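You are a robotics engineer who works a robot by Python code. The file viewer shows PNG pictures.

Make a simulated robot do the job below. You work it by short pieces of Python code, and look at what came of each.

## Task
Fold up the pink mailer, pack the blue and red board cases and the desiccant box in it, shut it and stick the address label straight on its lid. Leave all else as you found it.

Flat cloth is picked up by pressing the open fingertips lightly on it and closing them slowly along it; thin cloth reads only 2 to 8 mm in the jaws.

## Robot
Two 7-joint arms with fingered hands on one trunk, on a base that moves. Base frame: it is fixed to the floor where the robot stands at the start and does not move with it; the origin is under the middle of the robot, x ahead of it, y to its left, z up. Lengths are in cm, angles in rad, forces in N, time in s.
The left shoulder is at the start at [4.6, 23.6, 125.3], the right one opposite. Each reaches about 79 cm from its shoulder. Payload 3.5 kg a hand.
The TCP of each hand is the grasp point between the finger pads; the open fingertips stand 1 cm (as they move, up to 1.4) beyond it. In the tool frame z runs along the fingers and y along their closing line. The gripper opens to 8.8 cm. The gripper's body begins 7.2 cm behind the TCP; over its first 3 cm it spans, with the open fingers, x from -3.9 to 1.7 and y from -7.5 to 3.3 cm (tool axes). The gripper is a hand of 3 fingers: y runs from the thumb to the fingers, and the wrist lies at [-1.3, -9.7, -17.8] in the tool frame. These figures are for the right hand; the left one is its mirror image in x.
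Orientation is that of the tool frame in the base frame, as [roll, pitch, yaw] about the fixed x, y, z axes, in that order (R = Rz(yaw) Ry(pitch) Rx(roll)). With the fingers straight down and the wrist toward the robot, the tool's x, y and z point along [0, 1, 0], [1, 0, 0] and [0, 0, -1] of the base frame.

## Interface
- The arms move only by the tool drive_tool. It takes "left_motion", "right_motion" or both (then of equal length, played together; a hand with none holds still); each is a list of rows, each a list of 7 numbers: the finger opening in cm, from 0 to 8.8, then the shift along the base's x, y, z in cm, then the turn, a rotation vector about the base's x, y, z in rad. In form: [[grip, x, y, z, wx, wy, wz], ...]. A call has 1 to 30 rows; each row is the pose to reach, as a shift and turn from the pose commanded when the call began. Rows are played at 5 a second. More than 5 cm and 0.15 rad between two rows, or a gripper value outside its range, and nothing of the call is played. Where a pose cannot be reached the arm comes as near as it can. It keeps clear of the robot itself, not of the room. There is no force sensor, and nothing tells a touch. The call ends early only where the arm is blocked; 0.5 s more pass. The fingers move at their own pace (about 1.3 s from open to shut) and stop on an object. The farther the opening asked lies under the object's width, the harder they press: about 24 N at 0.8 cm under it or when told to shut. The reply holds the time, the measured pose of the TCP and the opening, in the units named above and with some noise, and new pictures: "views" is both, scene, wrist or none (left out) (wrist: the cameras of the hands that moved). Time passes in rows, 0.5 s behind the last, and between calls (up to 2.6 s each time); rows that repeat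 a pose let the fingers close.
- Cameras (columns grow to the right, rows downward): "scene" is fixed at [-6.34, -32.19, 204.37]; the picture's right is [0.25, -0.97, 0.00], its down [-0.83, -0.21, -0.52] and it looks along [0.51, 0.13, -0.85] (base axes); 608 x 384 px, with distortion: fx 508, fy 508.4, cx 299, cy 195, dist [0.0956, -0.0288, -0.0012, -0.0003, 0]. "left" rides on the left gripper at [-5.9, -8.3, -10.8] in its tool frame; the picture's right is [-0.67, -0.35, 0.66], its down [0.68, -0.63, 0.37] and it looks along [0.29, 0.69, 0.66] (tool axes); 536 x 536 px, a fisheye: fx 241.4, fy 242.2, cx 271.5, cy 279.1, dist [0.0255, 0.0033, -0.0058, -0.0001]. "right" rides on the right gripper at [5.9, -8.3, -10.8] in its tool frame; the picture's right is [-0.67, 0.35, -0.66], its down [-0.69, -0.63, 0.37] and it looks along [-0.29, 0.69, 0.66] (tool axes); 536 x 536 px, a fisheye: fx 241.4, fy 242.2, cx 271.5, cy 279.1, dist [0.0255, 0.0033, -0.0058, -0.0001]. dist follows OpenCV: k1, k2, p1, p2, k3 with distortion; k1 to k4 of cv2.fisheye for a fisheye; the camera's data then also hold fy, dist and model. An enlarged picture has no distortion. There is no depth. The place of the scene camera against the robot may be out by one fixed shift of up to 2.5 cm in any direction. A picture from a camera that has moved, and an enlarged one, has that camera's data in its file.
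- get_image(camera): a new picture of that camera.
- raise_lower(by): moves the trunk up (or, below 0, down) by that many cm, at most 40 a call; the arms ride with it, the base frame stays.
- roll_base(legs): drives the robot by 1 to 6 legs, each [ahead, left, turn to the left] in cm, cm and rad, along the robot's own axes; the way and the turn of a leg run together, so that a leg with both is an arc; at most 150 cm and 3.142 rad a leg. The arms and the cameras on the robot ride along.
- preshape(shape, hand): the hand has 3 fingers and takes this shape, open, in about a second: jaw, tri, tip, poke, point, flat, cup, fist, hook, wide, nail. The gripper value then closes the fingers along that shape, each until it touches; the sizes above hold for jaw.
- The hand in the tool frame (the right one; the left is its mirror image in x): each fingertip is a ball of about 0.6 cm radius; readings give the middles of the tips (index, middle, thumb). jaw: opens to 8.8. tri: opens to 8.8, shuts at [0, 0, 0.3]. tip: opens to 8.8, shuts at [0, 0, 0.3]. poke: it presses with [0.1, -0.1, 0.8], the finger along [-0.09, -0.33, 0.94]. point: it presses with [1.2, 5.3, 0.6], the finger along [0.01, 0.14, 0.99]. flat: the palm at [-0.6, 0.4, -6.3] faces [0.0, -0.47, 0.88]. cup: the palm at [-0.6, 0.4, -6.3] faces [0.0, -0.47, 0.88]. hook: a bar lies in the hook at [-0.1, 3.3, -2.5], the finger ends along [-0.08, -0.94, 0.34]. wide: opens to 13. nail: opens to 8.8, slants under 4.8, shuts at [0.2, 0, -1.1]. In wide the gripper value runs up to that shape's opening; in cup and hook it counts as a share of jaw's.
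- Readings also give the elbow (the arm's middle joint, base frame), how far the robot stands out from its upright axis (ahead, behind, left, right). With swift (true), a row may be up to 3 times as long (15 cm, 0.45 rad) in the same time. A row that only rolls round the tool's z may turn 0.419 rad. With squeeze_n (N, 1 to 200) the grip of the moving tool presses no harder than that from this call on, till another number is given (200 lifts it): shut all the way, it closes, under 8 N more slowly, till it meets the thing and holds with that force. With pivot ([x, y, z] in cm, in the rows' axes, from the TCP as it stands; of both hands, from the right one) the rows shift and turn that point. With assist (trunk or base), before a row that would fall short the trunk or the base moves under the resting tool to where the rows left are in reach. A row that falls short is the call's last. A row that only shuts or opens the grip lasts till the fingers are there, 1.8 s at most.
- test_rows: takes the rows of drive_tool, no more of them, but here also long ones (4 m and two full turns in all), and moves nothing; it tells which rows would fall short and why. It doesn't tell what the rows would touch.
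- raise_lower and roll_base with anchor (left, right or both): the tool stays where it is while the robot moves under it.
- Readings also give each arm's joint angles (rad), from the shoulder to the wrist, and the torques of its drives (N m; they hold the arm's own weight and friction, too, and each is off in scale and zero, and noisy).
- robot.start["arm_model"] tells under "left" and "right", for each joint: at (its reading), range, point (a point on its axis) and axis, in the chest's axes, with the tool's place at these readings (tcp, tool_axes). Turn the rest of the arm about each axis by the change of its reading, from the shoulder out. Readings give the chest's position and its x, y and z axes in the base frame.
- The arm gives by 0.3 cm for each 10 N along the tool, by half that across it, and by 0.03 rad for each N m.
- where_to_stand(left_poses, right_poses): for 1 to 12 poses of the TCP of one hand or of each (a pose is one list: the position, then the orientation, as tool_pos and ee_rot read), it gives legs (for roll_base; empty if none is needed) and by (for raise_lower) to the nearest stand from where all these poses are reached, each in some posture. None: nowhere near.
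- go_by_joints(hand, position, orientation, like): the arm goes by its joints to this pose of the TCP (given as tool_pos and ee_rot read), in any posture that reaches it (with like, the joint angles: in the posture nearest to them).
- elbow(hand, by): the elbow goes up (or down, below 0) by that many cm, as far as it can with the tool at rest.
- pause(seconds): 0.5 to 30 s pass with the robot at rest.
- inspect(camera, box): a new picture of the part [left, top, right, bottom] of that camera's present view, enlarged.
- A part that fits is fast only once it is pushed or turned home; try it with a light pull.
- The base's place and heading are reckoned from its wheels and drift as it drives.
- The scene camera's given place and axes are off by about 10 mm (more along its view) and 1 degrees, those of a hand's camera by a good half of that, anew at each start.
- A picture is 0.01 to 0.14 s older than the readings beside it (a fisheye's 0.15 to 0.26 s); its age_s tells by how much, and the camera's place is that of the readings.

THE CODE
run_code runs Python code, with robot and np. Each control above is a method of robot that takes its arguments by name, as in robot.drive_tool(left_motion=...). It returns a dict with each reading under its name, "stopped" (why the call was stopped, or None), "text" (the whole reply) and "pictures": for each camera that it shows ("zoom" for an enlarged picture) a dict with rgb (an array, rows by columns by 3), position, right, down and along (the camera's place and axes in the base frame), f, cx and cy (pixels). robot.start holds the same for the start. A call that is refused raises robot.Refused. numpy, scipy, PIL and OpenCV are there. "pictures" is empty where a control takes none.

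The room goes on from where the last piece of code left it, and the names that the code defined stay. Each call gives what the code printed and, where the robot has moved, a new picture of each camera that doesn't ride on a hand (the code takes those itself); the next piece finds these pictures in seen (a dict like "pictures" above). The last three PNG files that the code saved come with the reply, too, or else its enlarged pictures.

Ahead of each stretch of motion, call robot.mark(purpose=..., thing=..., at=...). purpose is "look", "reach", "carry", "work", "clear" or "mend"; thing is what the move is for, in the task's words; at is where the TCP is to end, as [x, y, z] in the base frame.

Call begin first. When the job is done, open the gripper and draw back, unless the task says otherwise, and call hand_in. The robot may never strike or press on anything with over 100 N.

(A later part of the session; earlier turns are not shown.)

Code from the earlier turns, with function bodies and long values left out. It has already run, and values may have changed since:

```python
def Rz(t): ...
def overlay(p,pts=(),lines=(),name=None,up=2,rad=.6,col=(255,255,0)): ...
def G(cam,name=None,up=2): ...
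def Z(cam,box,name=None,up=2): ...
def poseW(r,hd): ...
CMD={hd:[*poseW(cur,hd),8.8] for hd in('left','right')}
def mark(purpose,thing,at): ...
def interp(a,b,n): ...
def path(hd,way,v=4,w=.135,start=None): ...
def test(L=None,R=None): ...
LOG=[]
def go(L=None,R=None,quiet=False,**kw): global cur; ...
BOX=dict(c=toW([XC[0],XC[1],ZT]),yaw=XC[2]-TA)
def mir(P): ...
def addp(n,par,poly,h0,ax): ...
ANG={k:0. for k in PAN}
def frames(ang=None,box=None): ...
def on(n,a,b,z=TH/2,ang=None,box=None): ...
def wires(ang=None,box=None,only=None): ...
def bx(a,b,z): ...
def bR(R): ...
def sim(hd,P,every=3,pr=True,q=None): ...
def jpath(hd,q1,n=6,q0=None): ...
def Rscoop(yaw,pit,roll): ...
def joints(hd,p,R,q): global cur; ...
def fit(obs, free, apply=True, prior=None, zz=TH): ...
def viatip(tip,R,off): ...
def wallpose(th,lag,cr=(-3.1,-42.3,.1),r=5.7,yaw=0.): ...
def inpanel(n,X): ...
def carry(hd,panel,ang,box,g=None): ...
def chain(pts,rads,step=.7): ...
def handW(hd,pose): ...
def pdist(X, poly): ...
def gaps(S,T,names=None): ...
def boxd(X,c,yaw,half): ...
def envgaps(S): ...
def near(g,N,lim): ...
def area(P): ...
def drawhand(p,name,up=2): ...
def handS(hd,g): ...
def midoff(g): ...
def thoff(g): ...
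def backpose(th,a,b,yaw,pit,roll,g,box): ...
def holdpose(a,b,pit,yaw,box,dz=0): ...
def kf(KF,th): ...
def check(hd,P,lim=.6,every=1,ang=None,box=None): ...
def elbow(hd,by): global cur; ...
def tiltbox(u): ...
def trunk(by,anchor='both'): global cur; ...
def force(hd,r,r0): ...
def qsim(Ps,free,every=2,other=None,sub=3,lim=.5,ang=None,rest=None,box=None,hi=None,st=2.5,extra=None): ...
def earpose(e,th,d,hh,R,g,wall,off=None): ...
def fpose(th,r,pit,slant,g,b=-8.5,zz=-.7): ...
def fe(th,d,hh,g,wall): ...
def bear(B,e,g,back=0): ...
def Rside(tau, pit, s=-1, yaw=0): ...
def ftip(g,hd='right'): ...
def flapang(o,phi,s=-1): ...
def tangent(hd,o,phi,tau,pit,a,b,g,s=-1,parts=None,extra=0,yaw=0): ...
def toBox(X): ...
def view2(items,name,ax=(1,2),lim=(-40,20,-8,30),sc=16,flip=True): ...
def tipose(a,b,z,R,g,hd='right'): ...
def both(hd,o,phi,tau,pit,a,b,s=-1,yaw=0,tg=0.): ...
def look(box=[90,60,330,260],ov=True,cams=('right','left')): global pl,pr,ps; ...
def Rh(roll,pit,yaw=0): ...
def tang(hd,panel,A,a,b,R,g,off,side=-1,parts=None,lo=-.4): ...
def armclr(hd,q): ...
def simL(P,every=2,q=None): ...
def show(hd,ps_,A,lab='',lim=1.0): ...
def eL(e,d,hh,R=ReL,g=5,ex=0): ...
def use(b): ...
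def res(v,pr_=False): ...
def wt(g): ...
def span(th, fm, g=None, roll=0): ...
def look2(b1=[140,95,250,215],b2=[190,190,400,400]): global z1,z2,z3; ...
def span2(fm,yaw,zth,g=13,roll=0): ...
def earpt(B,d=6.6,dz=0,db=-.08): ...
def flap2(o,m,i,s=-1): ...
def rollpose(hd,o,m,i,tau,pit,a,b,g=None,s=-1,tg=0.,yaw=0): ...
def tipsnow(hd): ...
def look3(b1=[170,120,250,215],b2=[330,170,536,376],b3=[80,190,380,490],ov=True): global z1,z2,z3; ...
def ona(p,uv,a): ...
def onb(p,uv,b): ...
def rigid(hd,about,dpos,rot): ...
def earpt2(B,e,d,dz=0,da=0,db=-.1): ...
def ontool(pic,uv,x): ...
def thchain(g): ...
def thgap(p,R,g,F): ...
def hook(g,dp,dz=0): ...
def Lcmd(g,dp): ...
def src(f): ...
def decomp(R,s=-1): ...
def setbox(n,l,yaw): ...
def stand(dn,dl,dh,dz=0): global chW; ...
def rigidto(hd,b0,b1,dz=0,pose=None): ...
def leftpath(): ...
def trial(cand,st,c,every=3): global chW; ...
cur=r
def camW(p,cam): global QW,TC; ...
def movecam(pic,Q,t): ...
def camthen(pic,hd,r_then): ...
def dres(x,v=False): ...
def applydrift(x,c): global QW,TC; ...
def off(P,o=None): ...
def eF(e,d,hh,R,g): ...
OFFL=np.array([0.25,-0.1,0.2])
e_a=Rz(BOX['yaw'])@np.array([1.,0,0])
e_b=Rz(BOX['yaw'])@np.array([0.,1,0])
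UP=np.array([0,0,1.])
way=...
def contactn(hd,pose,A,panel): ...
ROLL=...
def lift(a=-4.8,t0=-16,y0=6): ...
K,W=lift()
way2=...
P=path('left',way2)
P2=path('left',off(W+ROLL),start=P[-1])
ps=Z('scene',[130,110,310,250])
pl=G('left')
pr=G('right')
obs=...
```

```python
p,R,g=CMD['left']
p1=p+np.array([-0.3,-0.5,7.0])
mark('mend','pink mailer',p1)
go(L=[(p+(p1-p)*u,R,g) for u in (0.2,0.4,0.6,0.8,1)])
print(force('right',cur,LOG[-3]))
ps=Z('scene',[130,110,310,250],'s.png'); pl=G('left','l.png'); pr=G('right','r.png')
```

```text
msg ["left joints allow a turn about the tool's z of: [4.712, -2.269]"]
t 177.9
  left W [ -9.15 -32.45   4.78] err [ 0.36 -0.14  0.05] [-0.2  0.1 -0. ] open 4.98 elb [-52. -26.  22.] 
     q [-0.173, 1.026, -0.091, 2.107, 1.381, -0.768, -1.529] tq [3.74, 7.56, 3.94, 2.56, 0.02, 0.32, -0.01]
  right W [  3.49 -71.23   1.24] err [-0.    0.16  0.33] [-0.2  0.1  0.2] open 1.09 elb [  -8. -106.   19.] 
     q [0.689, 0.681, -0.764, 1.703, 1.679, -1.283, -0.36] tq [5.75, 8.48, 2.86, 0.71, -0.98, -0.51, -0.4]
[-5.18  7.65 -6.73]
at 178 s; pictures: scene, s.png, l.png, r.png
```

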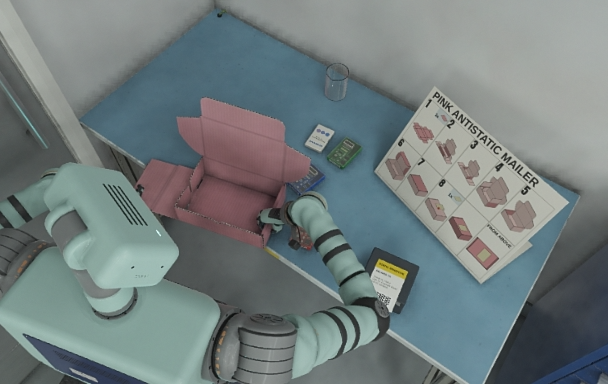

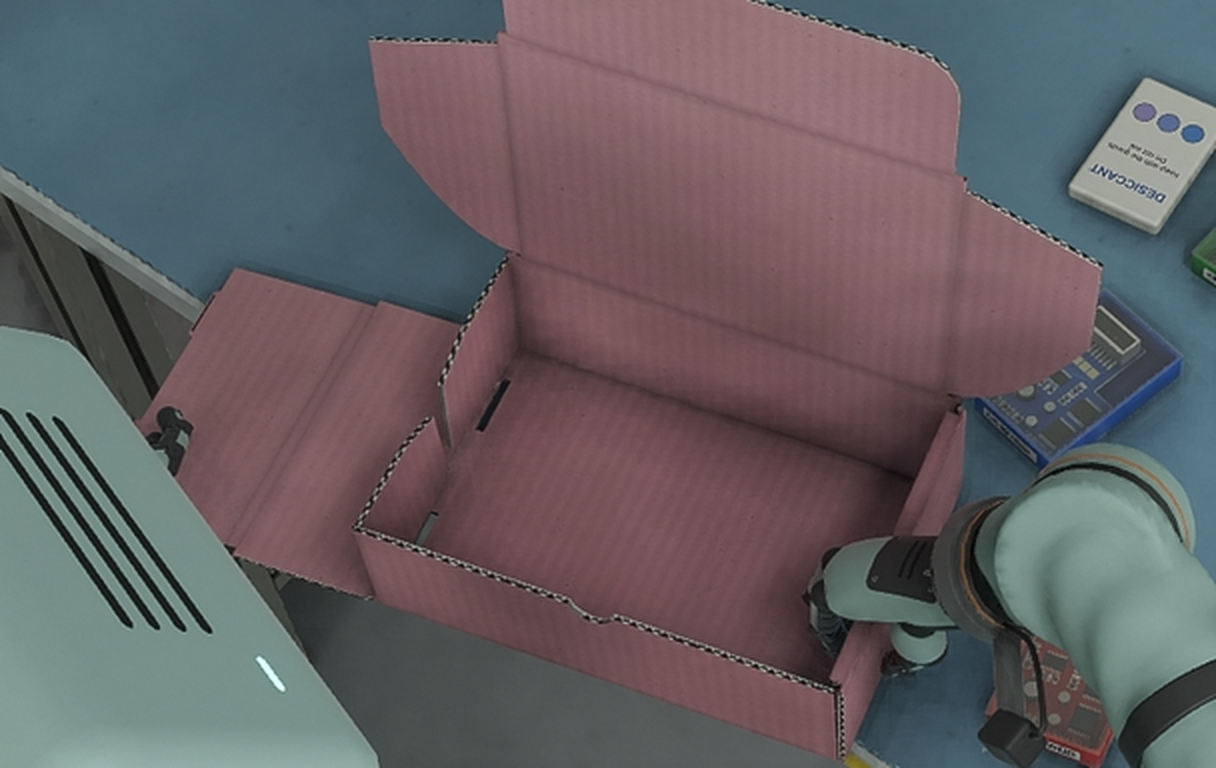

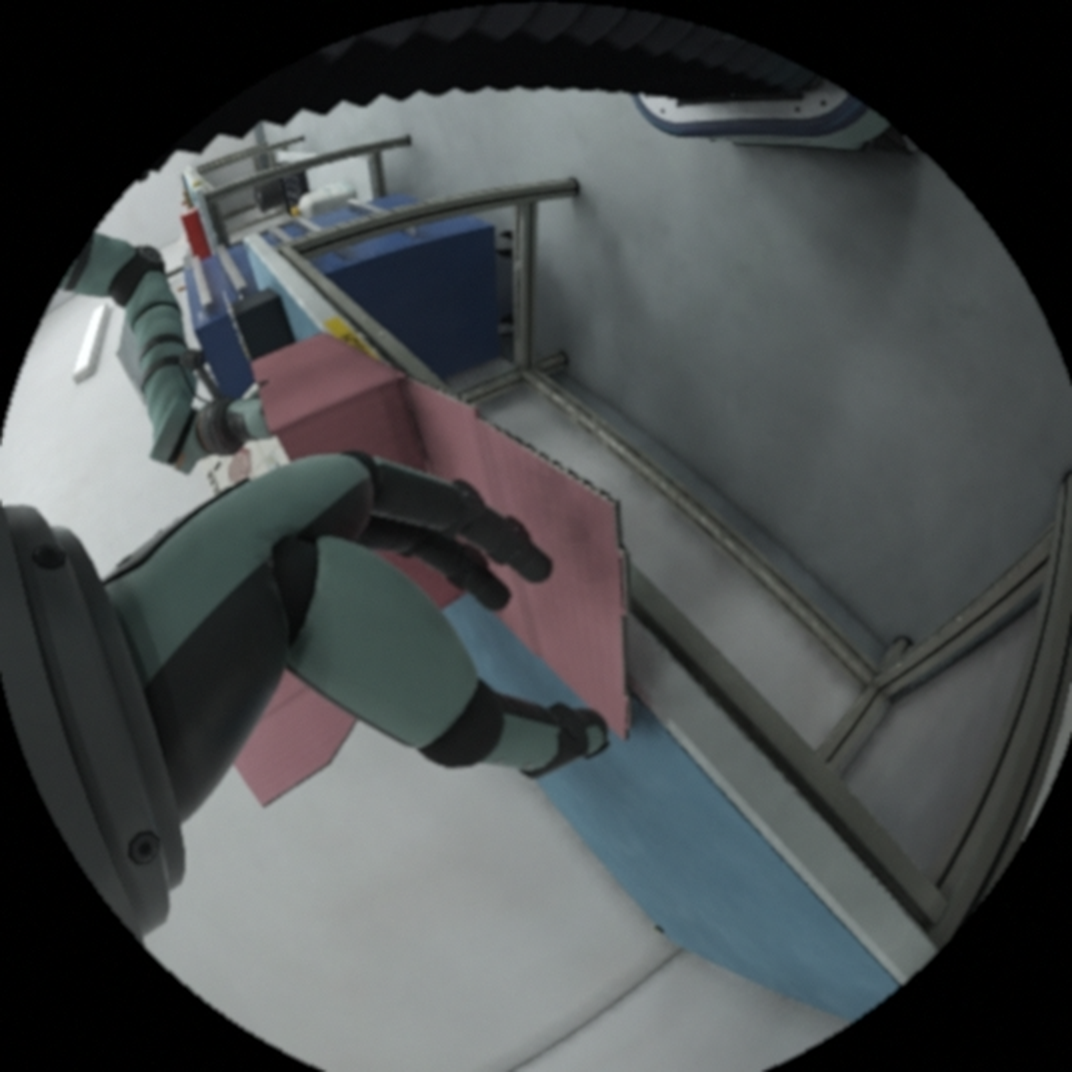

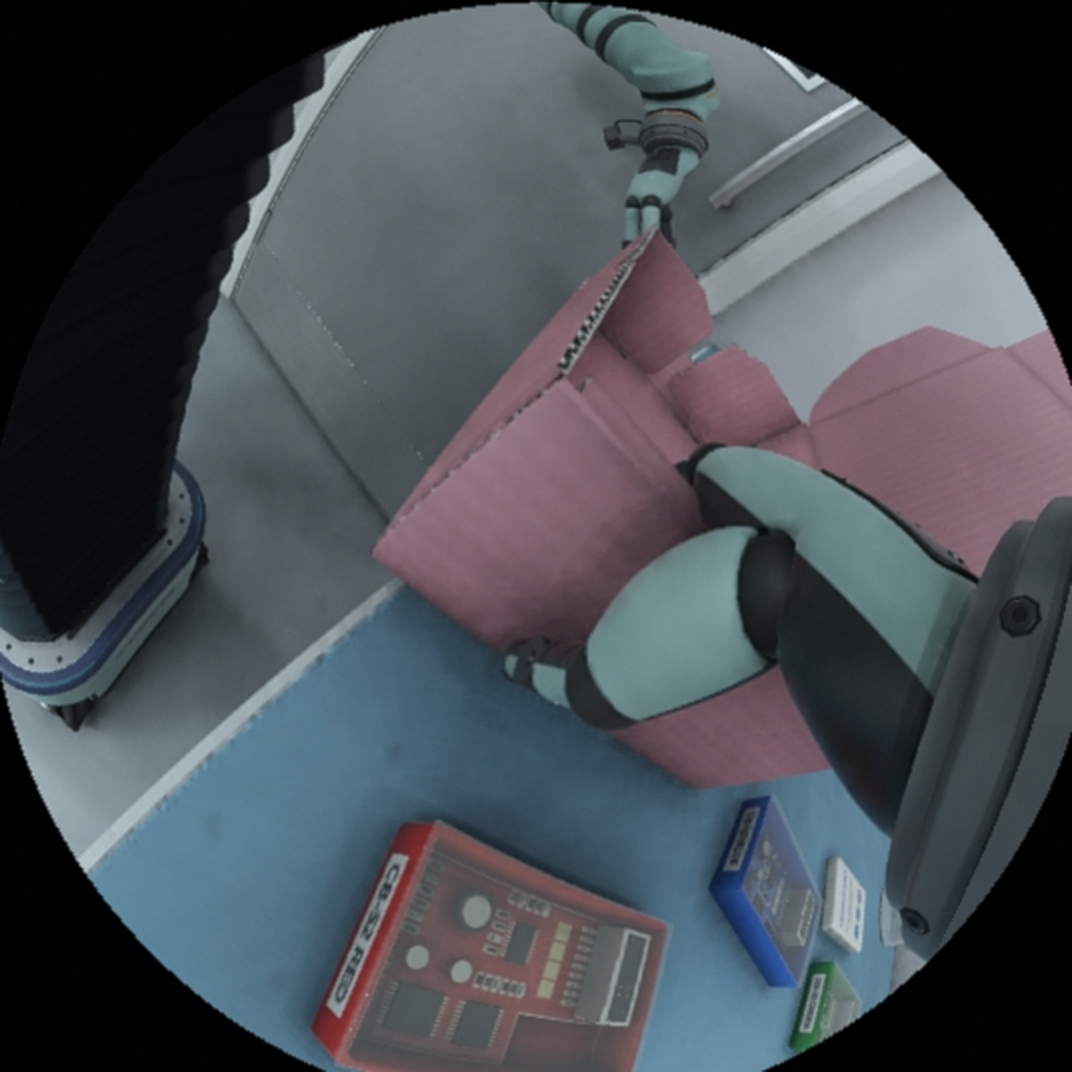

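```python
obs=[(ps,(235,267),'iL',7.52,28.72,0.2),(ps,(379,300),'oL',8.17,20.45,0.2),(ps,(231,551),'oL',-8.17,20.45,0.2),(ps,(507,380),'base',5.95,11.95,0.2),(ps,(480,431),'base',2.65,11.95,0.2),(ps,(434,514),'base',-2.65,11.95,0.2),
(ps,(357,527),'F',-15.8,12.28,0.1),(ps,(836,688),'F',-15.8,-12.28,0.1),(ps,(370,39),'wL',28.55,18.33,0.1),(ps,(1102,266),'wR',28.55,-18.33,0.1),(ps,(441,385),'eBL',14.05,20.05,0.1),(ps,(433,417),'eFL',-14.05,20.05,0.1),(ps,(841,759),'base',-8.17,-12.65,0),
(pr,(372,553),'base',-8.17,-12.65,0.0),(pr,(692,787),'base',8.17,-12.65,0.0),(pr,(561,377),'oR',-8.17,-20.4,0.0),(pr,(657,228),'F',-15.8,12.28,0.1),(pr,(926,326),'wL',28.55,18.33,0.1),
(pl,(618,501),'iL',-7.52,28.72,0.1),(pl,(477,407),'oL',-8.17,20.45,0.1),(pl,(403,375),'base',-8.17,12.6,0.1),(pl,(627,739),'iL',7.52,28.72,0.1)]
BOX.update(pitch=0,roll=0); setbox(3,-59,16); ANG.update(oL=0,iL=0)
fit(obs,['n','l','z','yaw','roll','pitch','B','F','eBL','eFL','oL','lid','iL'])
print(BOX,{k:round(float(v),1) for k,v in ANG.items()})
overlay(ps,lines=wires(),name='s.png')
print(toBox(tipsnow('right')),toBox(tipsnow('left')),decomp(poseW(cur,'right')[1]))
```

```text
{'n': 3.0, 'l': -58.5, 'z': 0.5, 'yaw': 16.4, 'roll': 1.8, 'pitch': 0.6, 'B': 84.3, 'F': 90.6, 'eBL': 89.2, 'eFL': 89.9, 'oL': 0.4, 'lid': 1.0, 'iL': -1.8}
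res [0.19 0.09 0.08 0.12 0.07 0.1  0.1  0.27 0.11 0.23 0.   0.02 0.53 0.28 0.13 0.18 0.32 0.06 0.44 0.23 0.34 0.6 ]
{'c': array([  2.96, -58.5 ,   0.52]), 'yaw': np.float64(0.2868542361587034), 'pitch': np.float64(0.009828888914875138), 'roll': np.float64(0.030946791034015843)} {'base': 0.0, 'F': 90.6, 'B': 84.3, 'lid': 1.0, 'tuck': 0.0, 'eBL': 89.2, 'eFL': 89.9, 'wL': 0.0, 'oL': 0.4, 'mL': 0.0, 'iL': -1.8, 'eBR': 90.0, 'eFR': 90.0, 'wR': 0.0, 'oR': 90.0, 'mR': 88.0, 'iR': 92.0}
[[ -3.16 -11.62   0.28]
 [ -1.96 -11.52   0.28]
 [ -2.72 -13.19   0.28]] [[-4.5  25.91  2.78]
 [-3.65 25.38  3.98]
 [-3.92 31.68  5.08]] [ 2. -0. -6.]
at 178 s; pictures: scene, s.png
```

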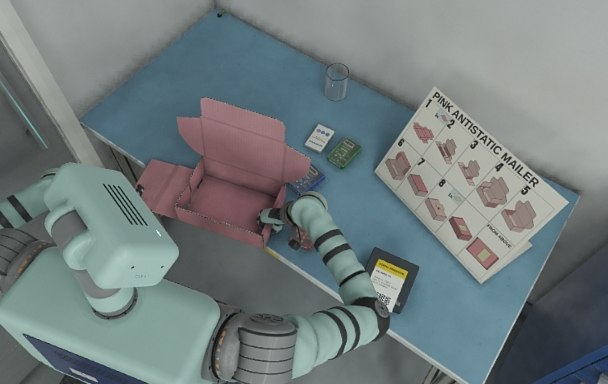

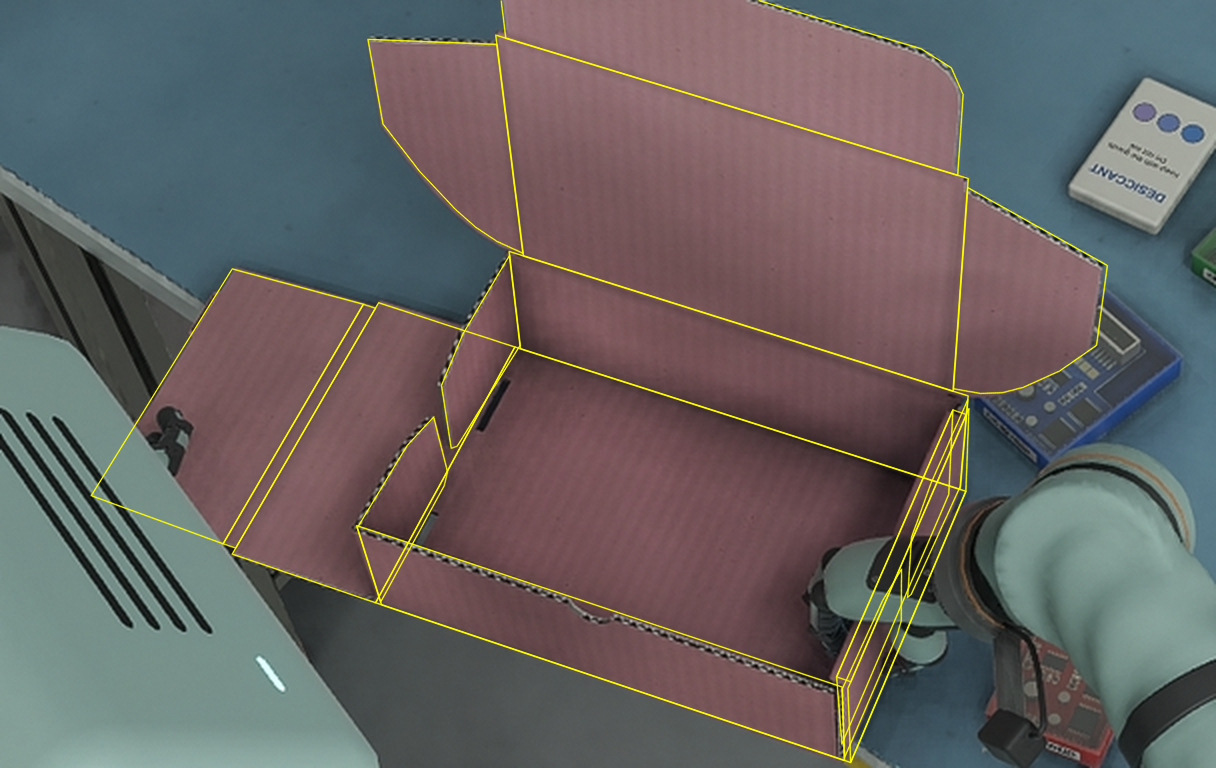

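```python
p,R,g=CMD['right']
B1={'c':np.array([5.4,-58.4,0.52]),'yaw':np.radians(5.5)}
up=(np.array([p[0],p[1],1.45]),R,0)
pR=rigidto('right',BOX,B1,0,pose=up); print(pR[0])
Rp=[up]+interp(up,pR,6)
dn=(pR[0]+np.array([0,0,-0.1]),pR[1],0)
Rp+=[dn,(dn[0]+0.25*e_b,pR[1],1.5),(dn[0]+0.5*e_b+0.3*UP,pR[1],2.8),(dn[0]+0.5*e_b+0.3*UP,pR[1],2.8)]
mark('mend','pink mailer',pR[0])
go(R=Rp)
setbox(5.4,-58.4,5.5); BOX.update(roll=0,pitch=0); ANG.update(oL=0,iL=0)
ps=Z('scene',[130,110,310,250]); pl=G('left'); pr=G('right')
overlay(ps,lines=wires(),name='s.png'); overlay(pl,lines=wires(),name='l.png'); overlay(pr,lines=wires(),name='r.png')
```

```text
[  3.48 -71.15   1.45]
  msg ["right joints allow a turn about the tool's z of: [1.92, -4.014]"]
t 181.2
  left W [ -9.11 -32.46   4.73] err [ 0.4  -0.16  0.  ] [-0.2  0.1 -0. ] open 4.92 elb [-52. -26.  22.] 
     q [-0.176, 1.025, -0.091, 2.108, 1.381, -0.766, -1.531] tq [3.53, 7.55, 4.37, 2.83, 0.01, 0.38, 0.03]
  right W [  3.59 -70.78   1.67] err [ 0.17 -0.12  0.02] [-0.1 -0.1 -0. ] open 2.78 elb [  -8. -107.   18.] 
     q [0.653, 0.684, -0.761, 1.789, 1.482, -1.215, -0.115] tq [8.61, 5.95, 4.91, 2.64, 0.15, 0.22, -0.13]
at 181 s; pictures: scene, s.png, l.png, r.png
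```

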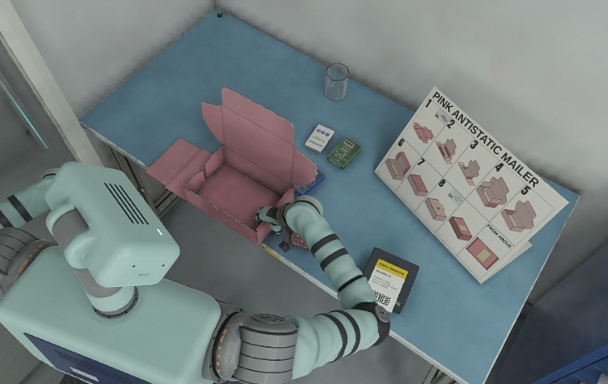

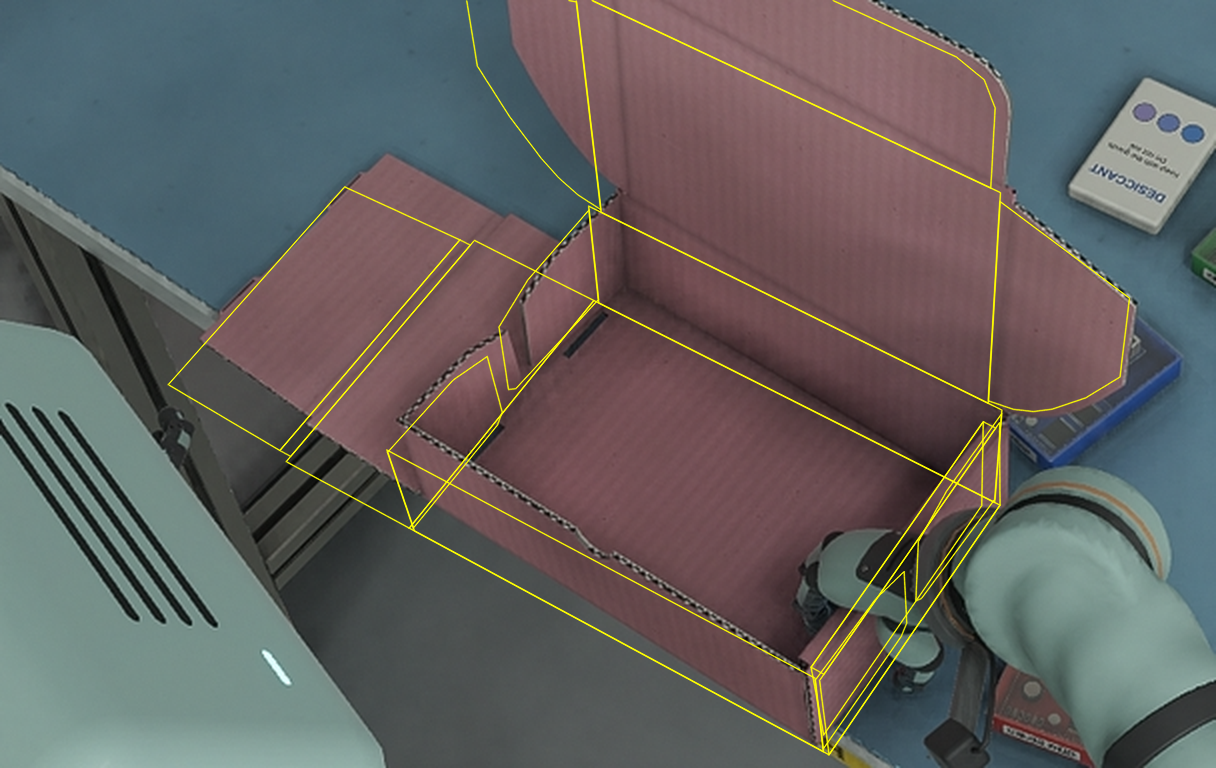

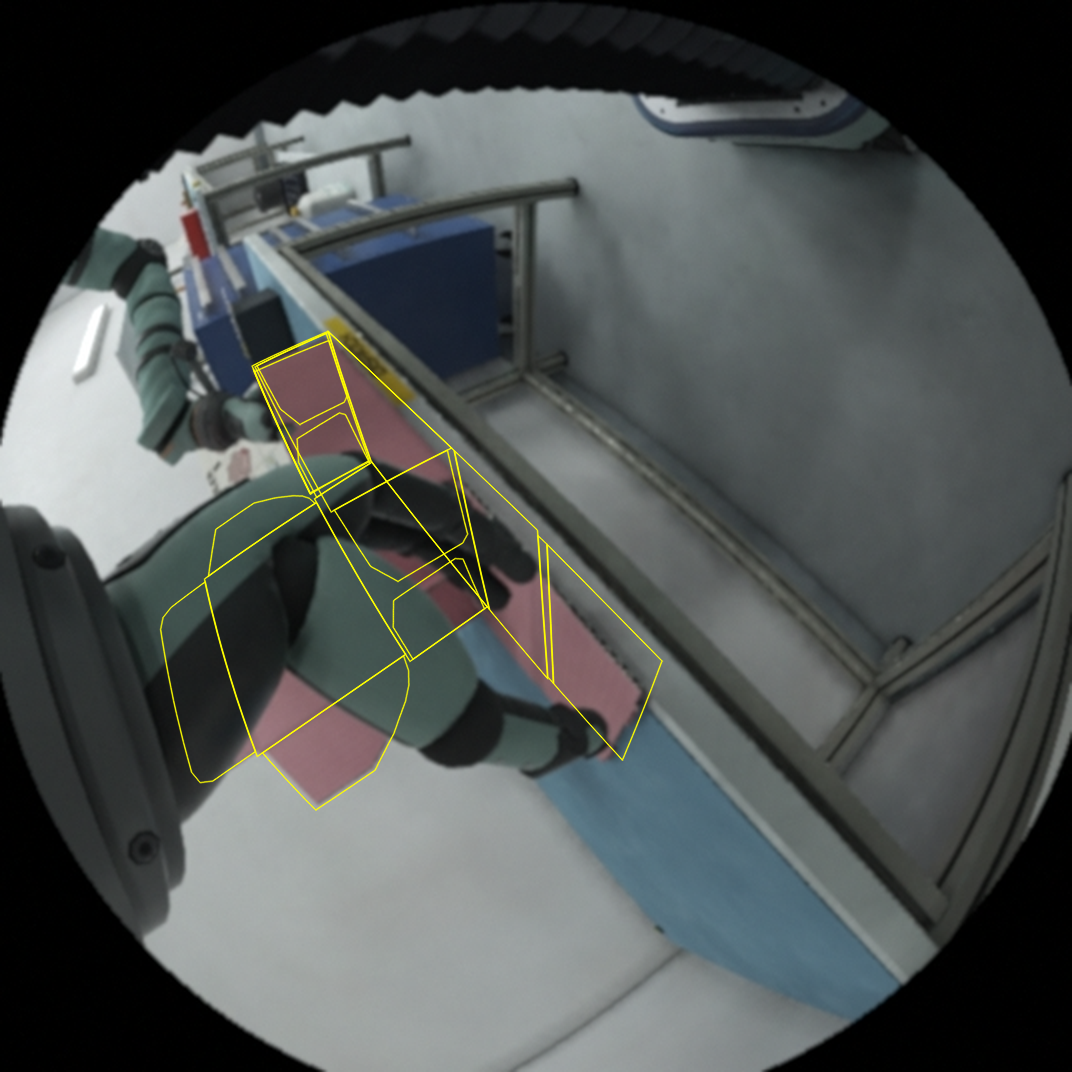

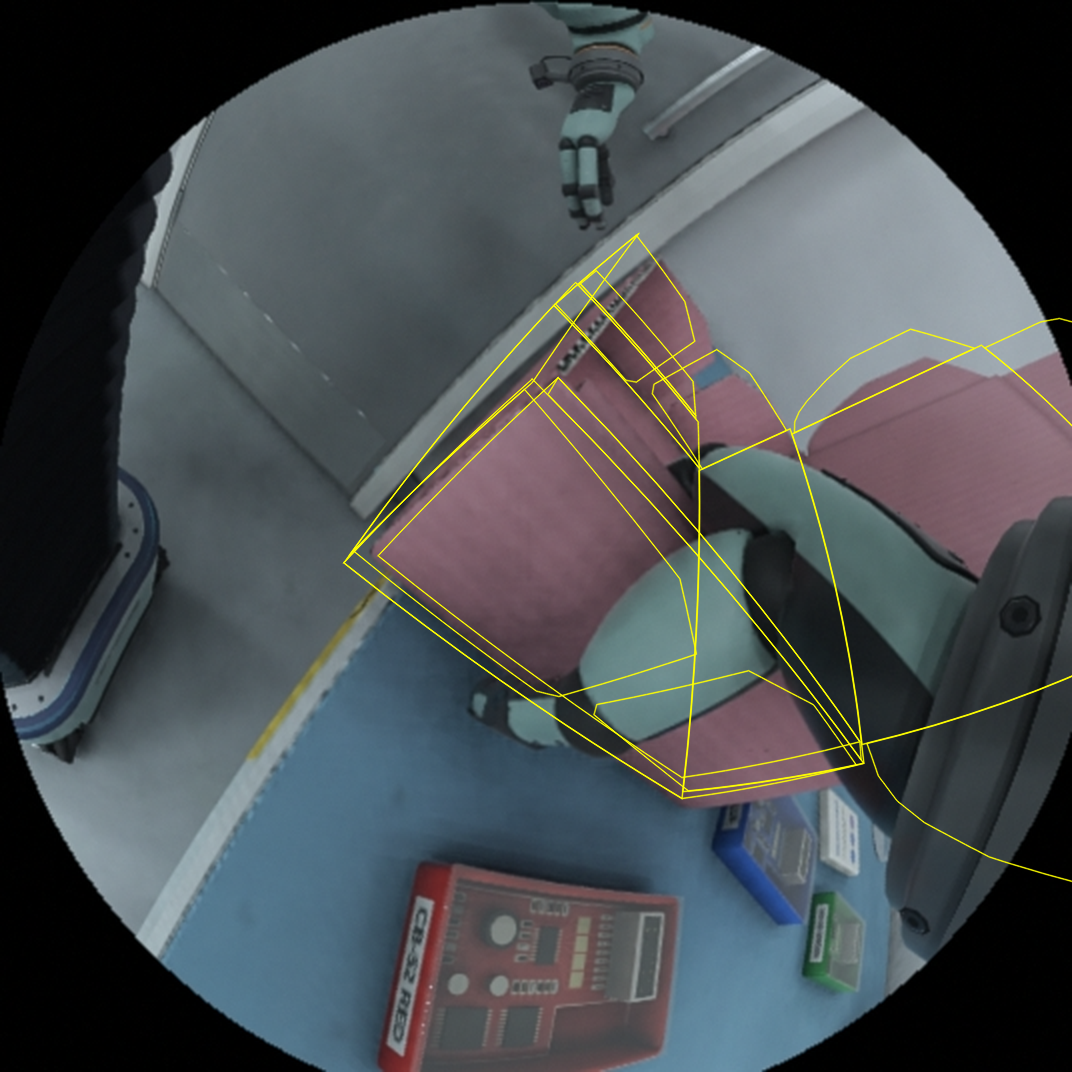

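```python
obs=[(ps,(388,153),'iL',7.52,28.72,0.2),(ps,(202,339),'iL',-7.52,28.72,0.2),(ps,(511,214),'oL',8.17,20.45,0.2),(ps,(604,314),'base',5.95,11.95,0.2),(ps,(566,355),'base',2.65,11.95,0.2),(ps,(501,426),'base',-2.65,11.95,0.2),
(ps,(399,419),'F',-15.8,12.28,0.1),(ps,(805,669),'F',-15.8,-12.28,0.1),(ps,(513,45),'wL',22.75,18.33,0.1),(ps,(1135,302),'wR',28.55,-18.33,0.1),(ps,(522,303),'eBL',14.05,20.05,0.1),(ps,(504,332),'eFL',-14.05,20.05,0.1),(ps,(817,741),'base',-8.17,-12.65,0),
(pr,(372,549),'base',-8.17,-12.65,0.0),(pr,(684,808),'base',8.17,-12.65,0.0),(pr,(661,259),'F',-15.8,12.28,0.1),(pr,(926,358),'wL',28.55,18.33,0.1),
(pl,(642,690),'iL',-7.52,28.72,0.1)]
fit(obs,['n','l','yaw','B','F','eBL','eFL','lid'])
print(BOX,{k:round(float(v),1) for k,v in ANG.items()})
overlay(ps,lines=wires(),name='s.png')
print(toBox(tipsnow('right')),toBox(tipsnow('left')),decomp(poseW(cur,'right')[1]))
z1=Z('scene',[240,175,310,250],'a.png')
```

```text
{'n': 6.5, 'l': -58.3, 'yaw': 1.6, 'B': 85.4, 'F': 90.2, 'eBL': 89.4, 'eFL': 89.2, 'lid': -1.3}
res [0.16 0.24 0.16 0.15 0.05 0.1  0.13 0.06 0.23 0.26 0.06 0.24 0.34 0.44 0.21 0.36 0.16 0.76]
{'c': array([  6.47, -58.28,   0.  ]), 'yaw': np.float64(0.02863211875170761), 'pitch': 0, 'roll': 0} {'base': 0.0, 'F': 90.2, 'B': 85.4, 'lid': -1.3, 'tuck': 0.0, 'eBL': 89.4, 'eFL': 89.2, 'wL': 0.0, 'oL': 0.0, 'mL': 0.0, 'iL': 0.0, 'eBR': 90.0, 'eFR': 90.0, 'wR': 0.0, 'oR': 90.0, 'mR': 88.0, 'iR': 92.0}
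[[ -3.65 -10.27   1.4 ]
 [ -2.32 -10.43   1.4 ]
 [ -3.36 -14.31   1.3 ]] [[-14.46  23.68   3.4 ]
 [-13.54  23.48   4.5 ]
 [-15.4   29.51   5.6 ]] [ 2.  0. -2.]
at 181 s; pictures: scene, s.png, a.png
```

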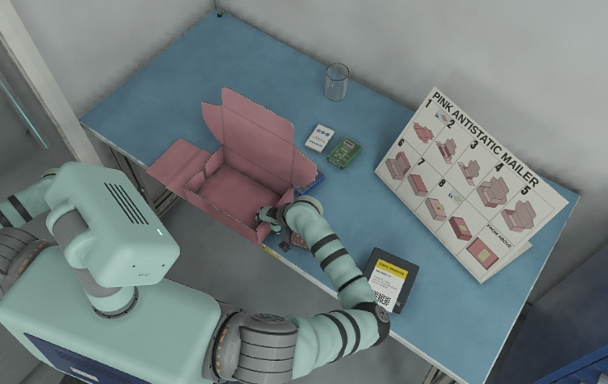

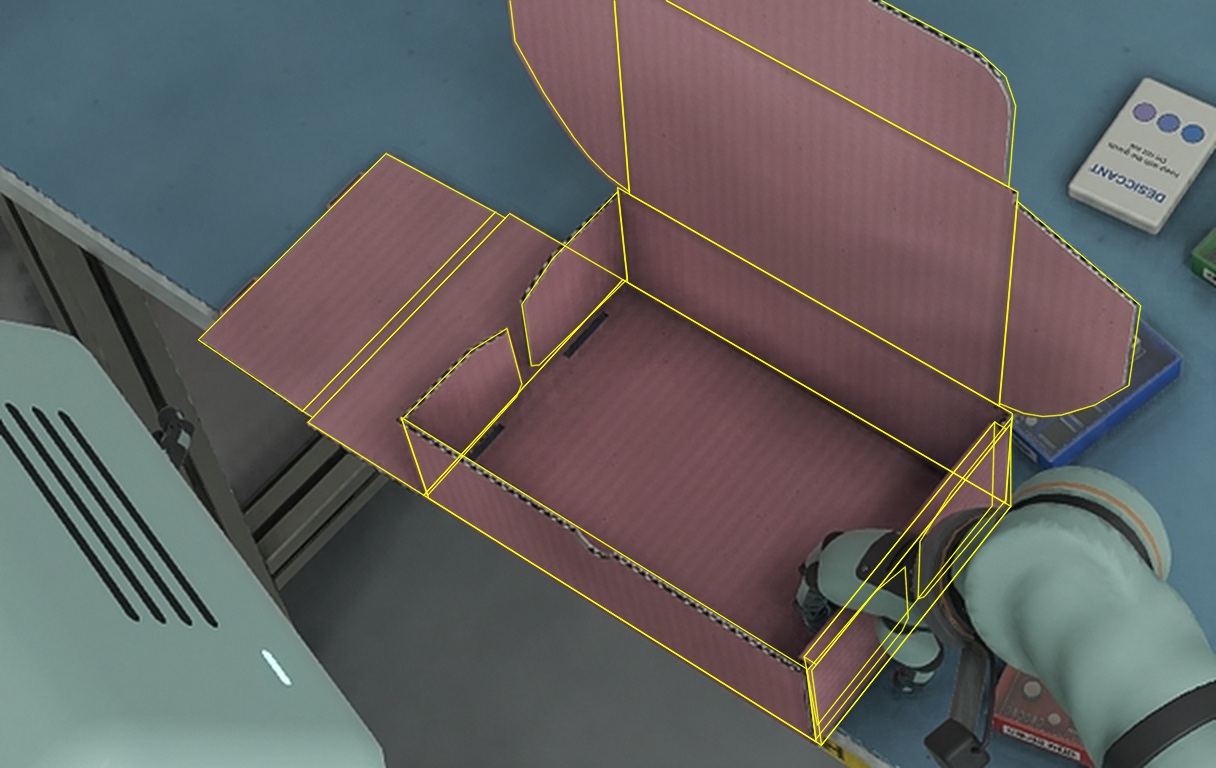

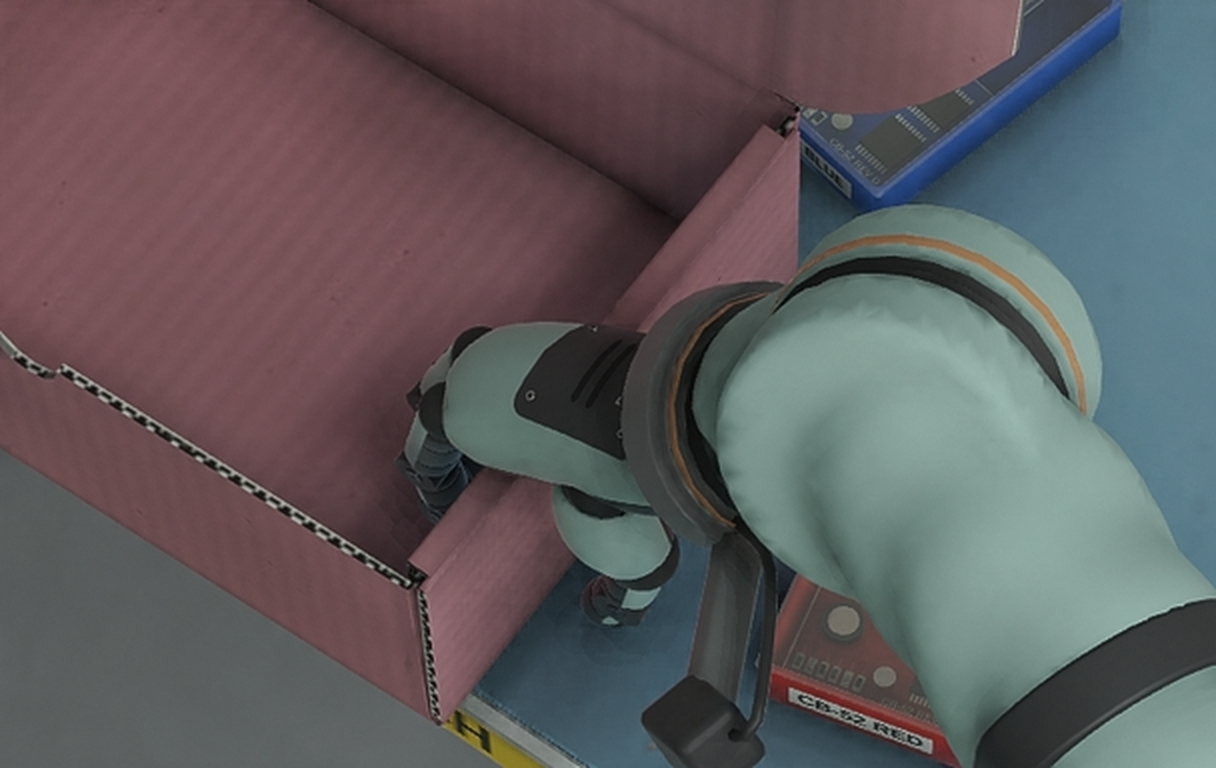

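```python
e_a=Rz(BOX['yaw'])@np.array([1.,0,0]); e_b=Rz(BOX['yaw'])@np.array([0.,1,0])
p,R,g=CMD['right']
Rp0=Rside(0.7,0,-1)
pin=bx(0.8,-3.5,0.62)
way=[(p+np.array([0,0,7.8])+0.3*e_b,R,3.2,3),(bx(0,-5.0,9.8),Rp0,7.5),(bx(0.8,-3.5,6.5),Rp0,8.8),(bx(0.8,-3.5,1.6),Rp0,8.8,2.8),(pin,Rp0,8.8,0.6)]
Rp=path('right',way); n1=len(Rp)
Rp+=path('right',[(pin+np.array([-3.1,0,0]),Rp0,8.8,1.1)],start=Rp[-1])
check('right',Rp[:n1],lim=0.9); sim('right',Rp,every=4); test(R=Rp)
```

```text
right 3 oR/thumb 0.8 mR/thumb 0.6 iR/thumb 0.6 
   right 7 base/thumb 0.5 table/thumb 0.7
   right 8 base/thumb 0.0 table/thumb 0.2
   right 9 base/thumb -0.5 table/thumb -0.3
  3 [ 0.87  0.66 -0.77  1.79  1.61 -1.36  0.07] err 0.0 0.00 elb [  -4. -103.   22.] wr [  6. -77.  27.]
  7 [ 0.88  0.43 -0.82  1.4   1.5  -1.24 -0.19] err 0.0 0.00 elb [ -5. -97.  19.] wr [  9. -72.  19.]
  11 [ 0.84  0.43 -0.85  1.47  1.45 -1.22 -0.15] err 0.0 0.00 elb [ -6. -97.  18.] wr [  7. -72.  18.]
  12 [ 0.83  0.44 -0.86  1.51  1.43 -1.22 -0.11] err 0.0 0.00 elb [ -6. -98.  18.] wr [  6. -72.  18.]
test 13 ['every row is in reach']
at 181 s; pictures: scene
```

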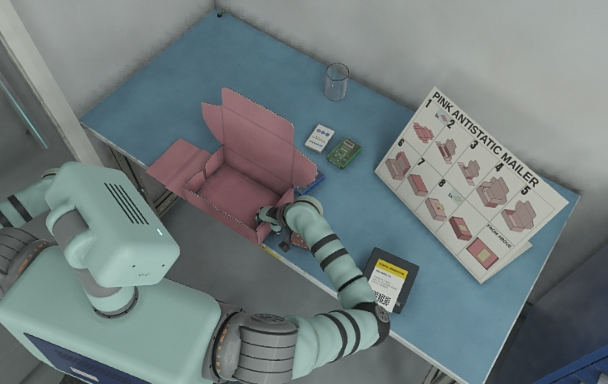

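```python
r0=dict(cur)
way=[(p+np.array([0,0,8.8])+0.3*e_b,R,3.2,3),(bx(0,-5.0,10.6),Rp0,7.5),(bx(0.8,-3.5,6.5),Rp0,8.8),(bx(0.8,-3.5,1.6),Rp0,8.8,2.8),(pin,Rp0,8.8,0.6)]
Rp=path('right',way); n1=len(Rp)
Rp+=[Rp[-1]]+path('right',[(pin+np.array([-3.1,0,0]),Rp0,8.8,1.1)],start=Rp[-1])
mark('work','pink mailer: hold its floor down',Rp[-1][0])
go(R=Rp)
print(force('right',cur,r0))
BOX['c'][0]-=3.1
ps=Z('scene',[130,110,310,250]); pl=G('left'); pr=G('right')
overlay(ps,lines=wires(),name='s.png'); overlay(pl,lines=wires(),name='l.png'); overlay(pr,lines=wires(),name='r.png')
```

```text
msg ["right joints allow a turn about the tool's z of: [1.745, -1.571]"]
t 184.7
  left W [ -9.18 -32.32   4.64] err [ 0.33 -0.01 -0.09] [-0.2  0.1 -0. ] open 4.92 elb [-52. -26.  22.] 
     q [-0.176, 1.026, -0.089, 2.11, 1.381, -0.766, -1.529] tq [3.7, 7.6, 3.91, 3.3, 0.01, 0.32, -0.03]
  right W [  4.66 -61.75   1.15] err [0.39 0.   0.53] [ 0.7 -0.4 -0.1] open 8.29 elb [ -6. -98.  18.] 
     q [0.84, 0.452, -0.864, 1.525, 1.426, -1.204, -0.101] tq [5.38, 1.09, -0.49, 1.37, 0.46, -1.12, -0.1]
[  2.68 -10.74  14.29]
at 185 s; pictures: scene, s.png, l.png, r.png
```

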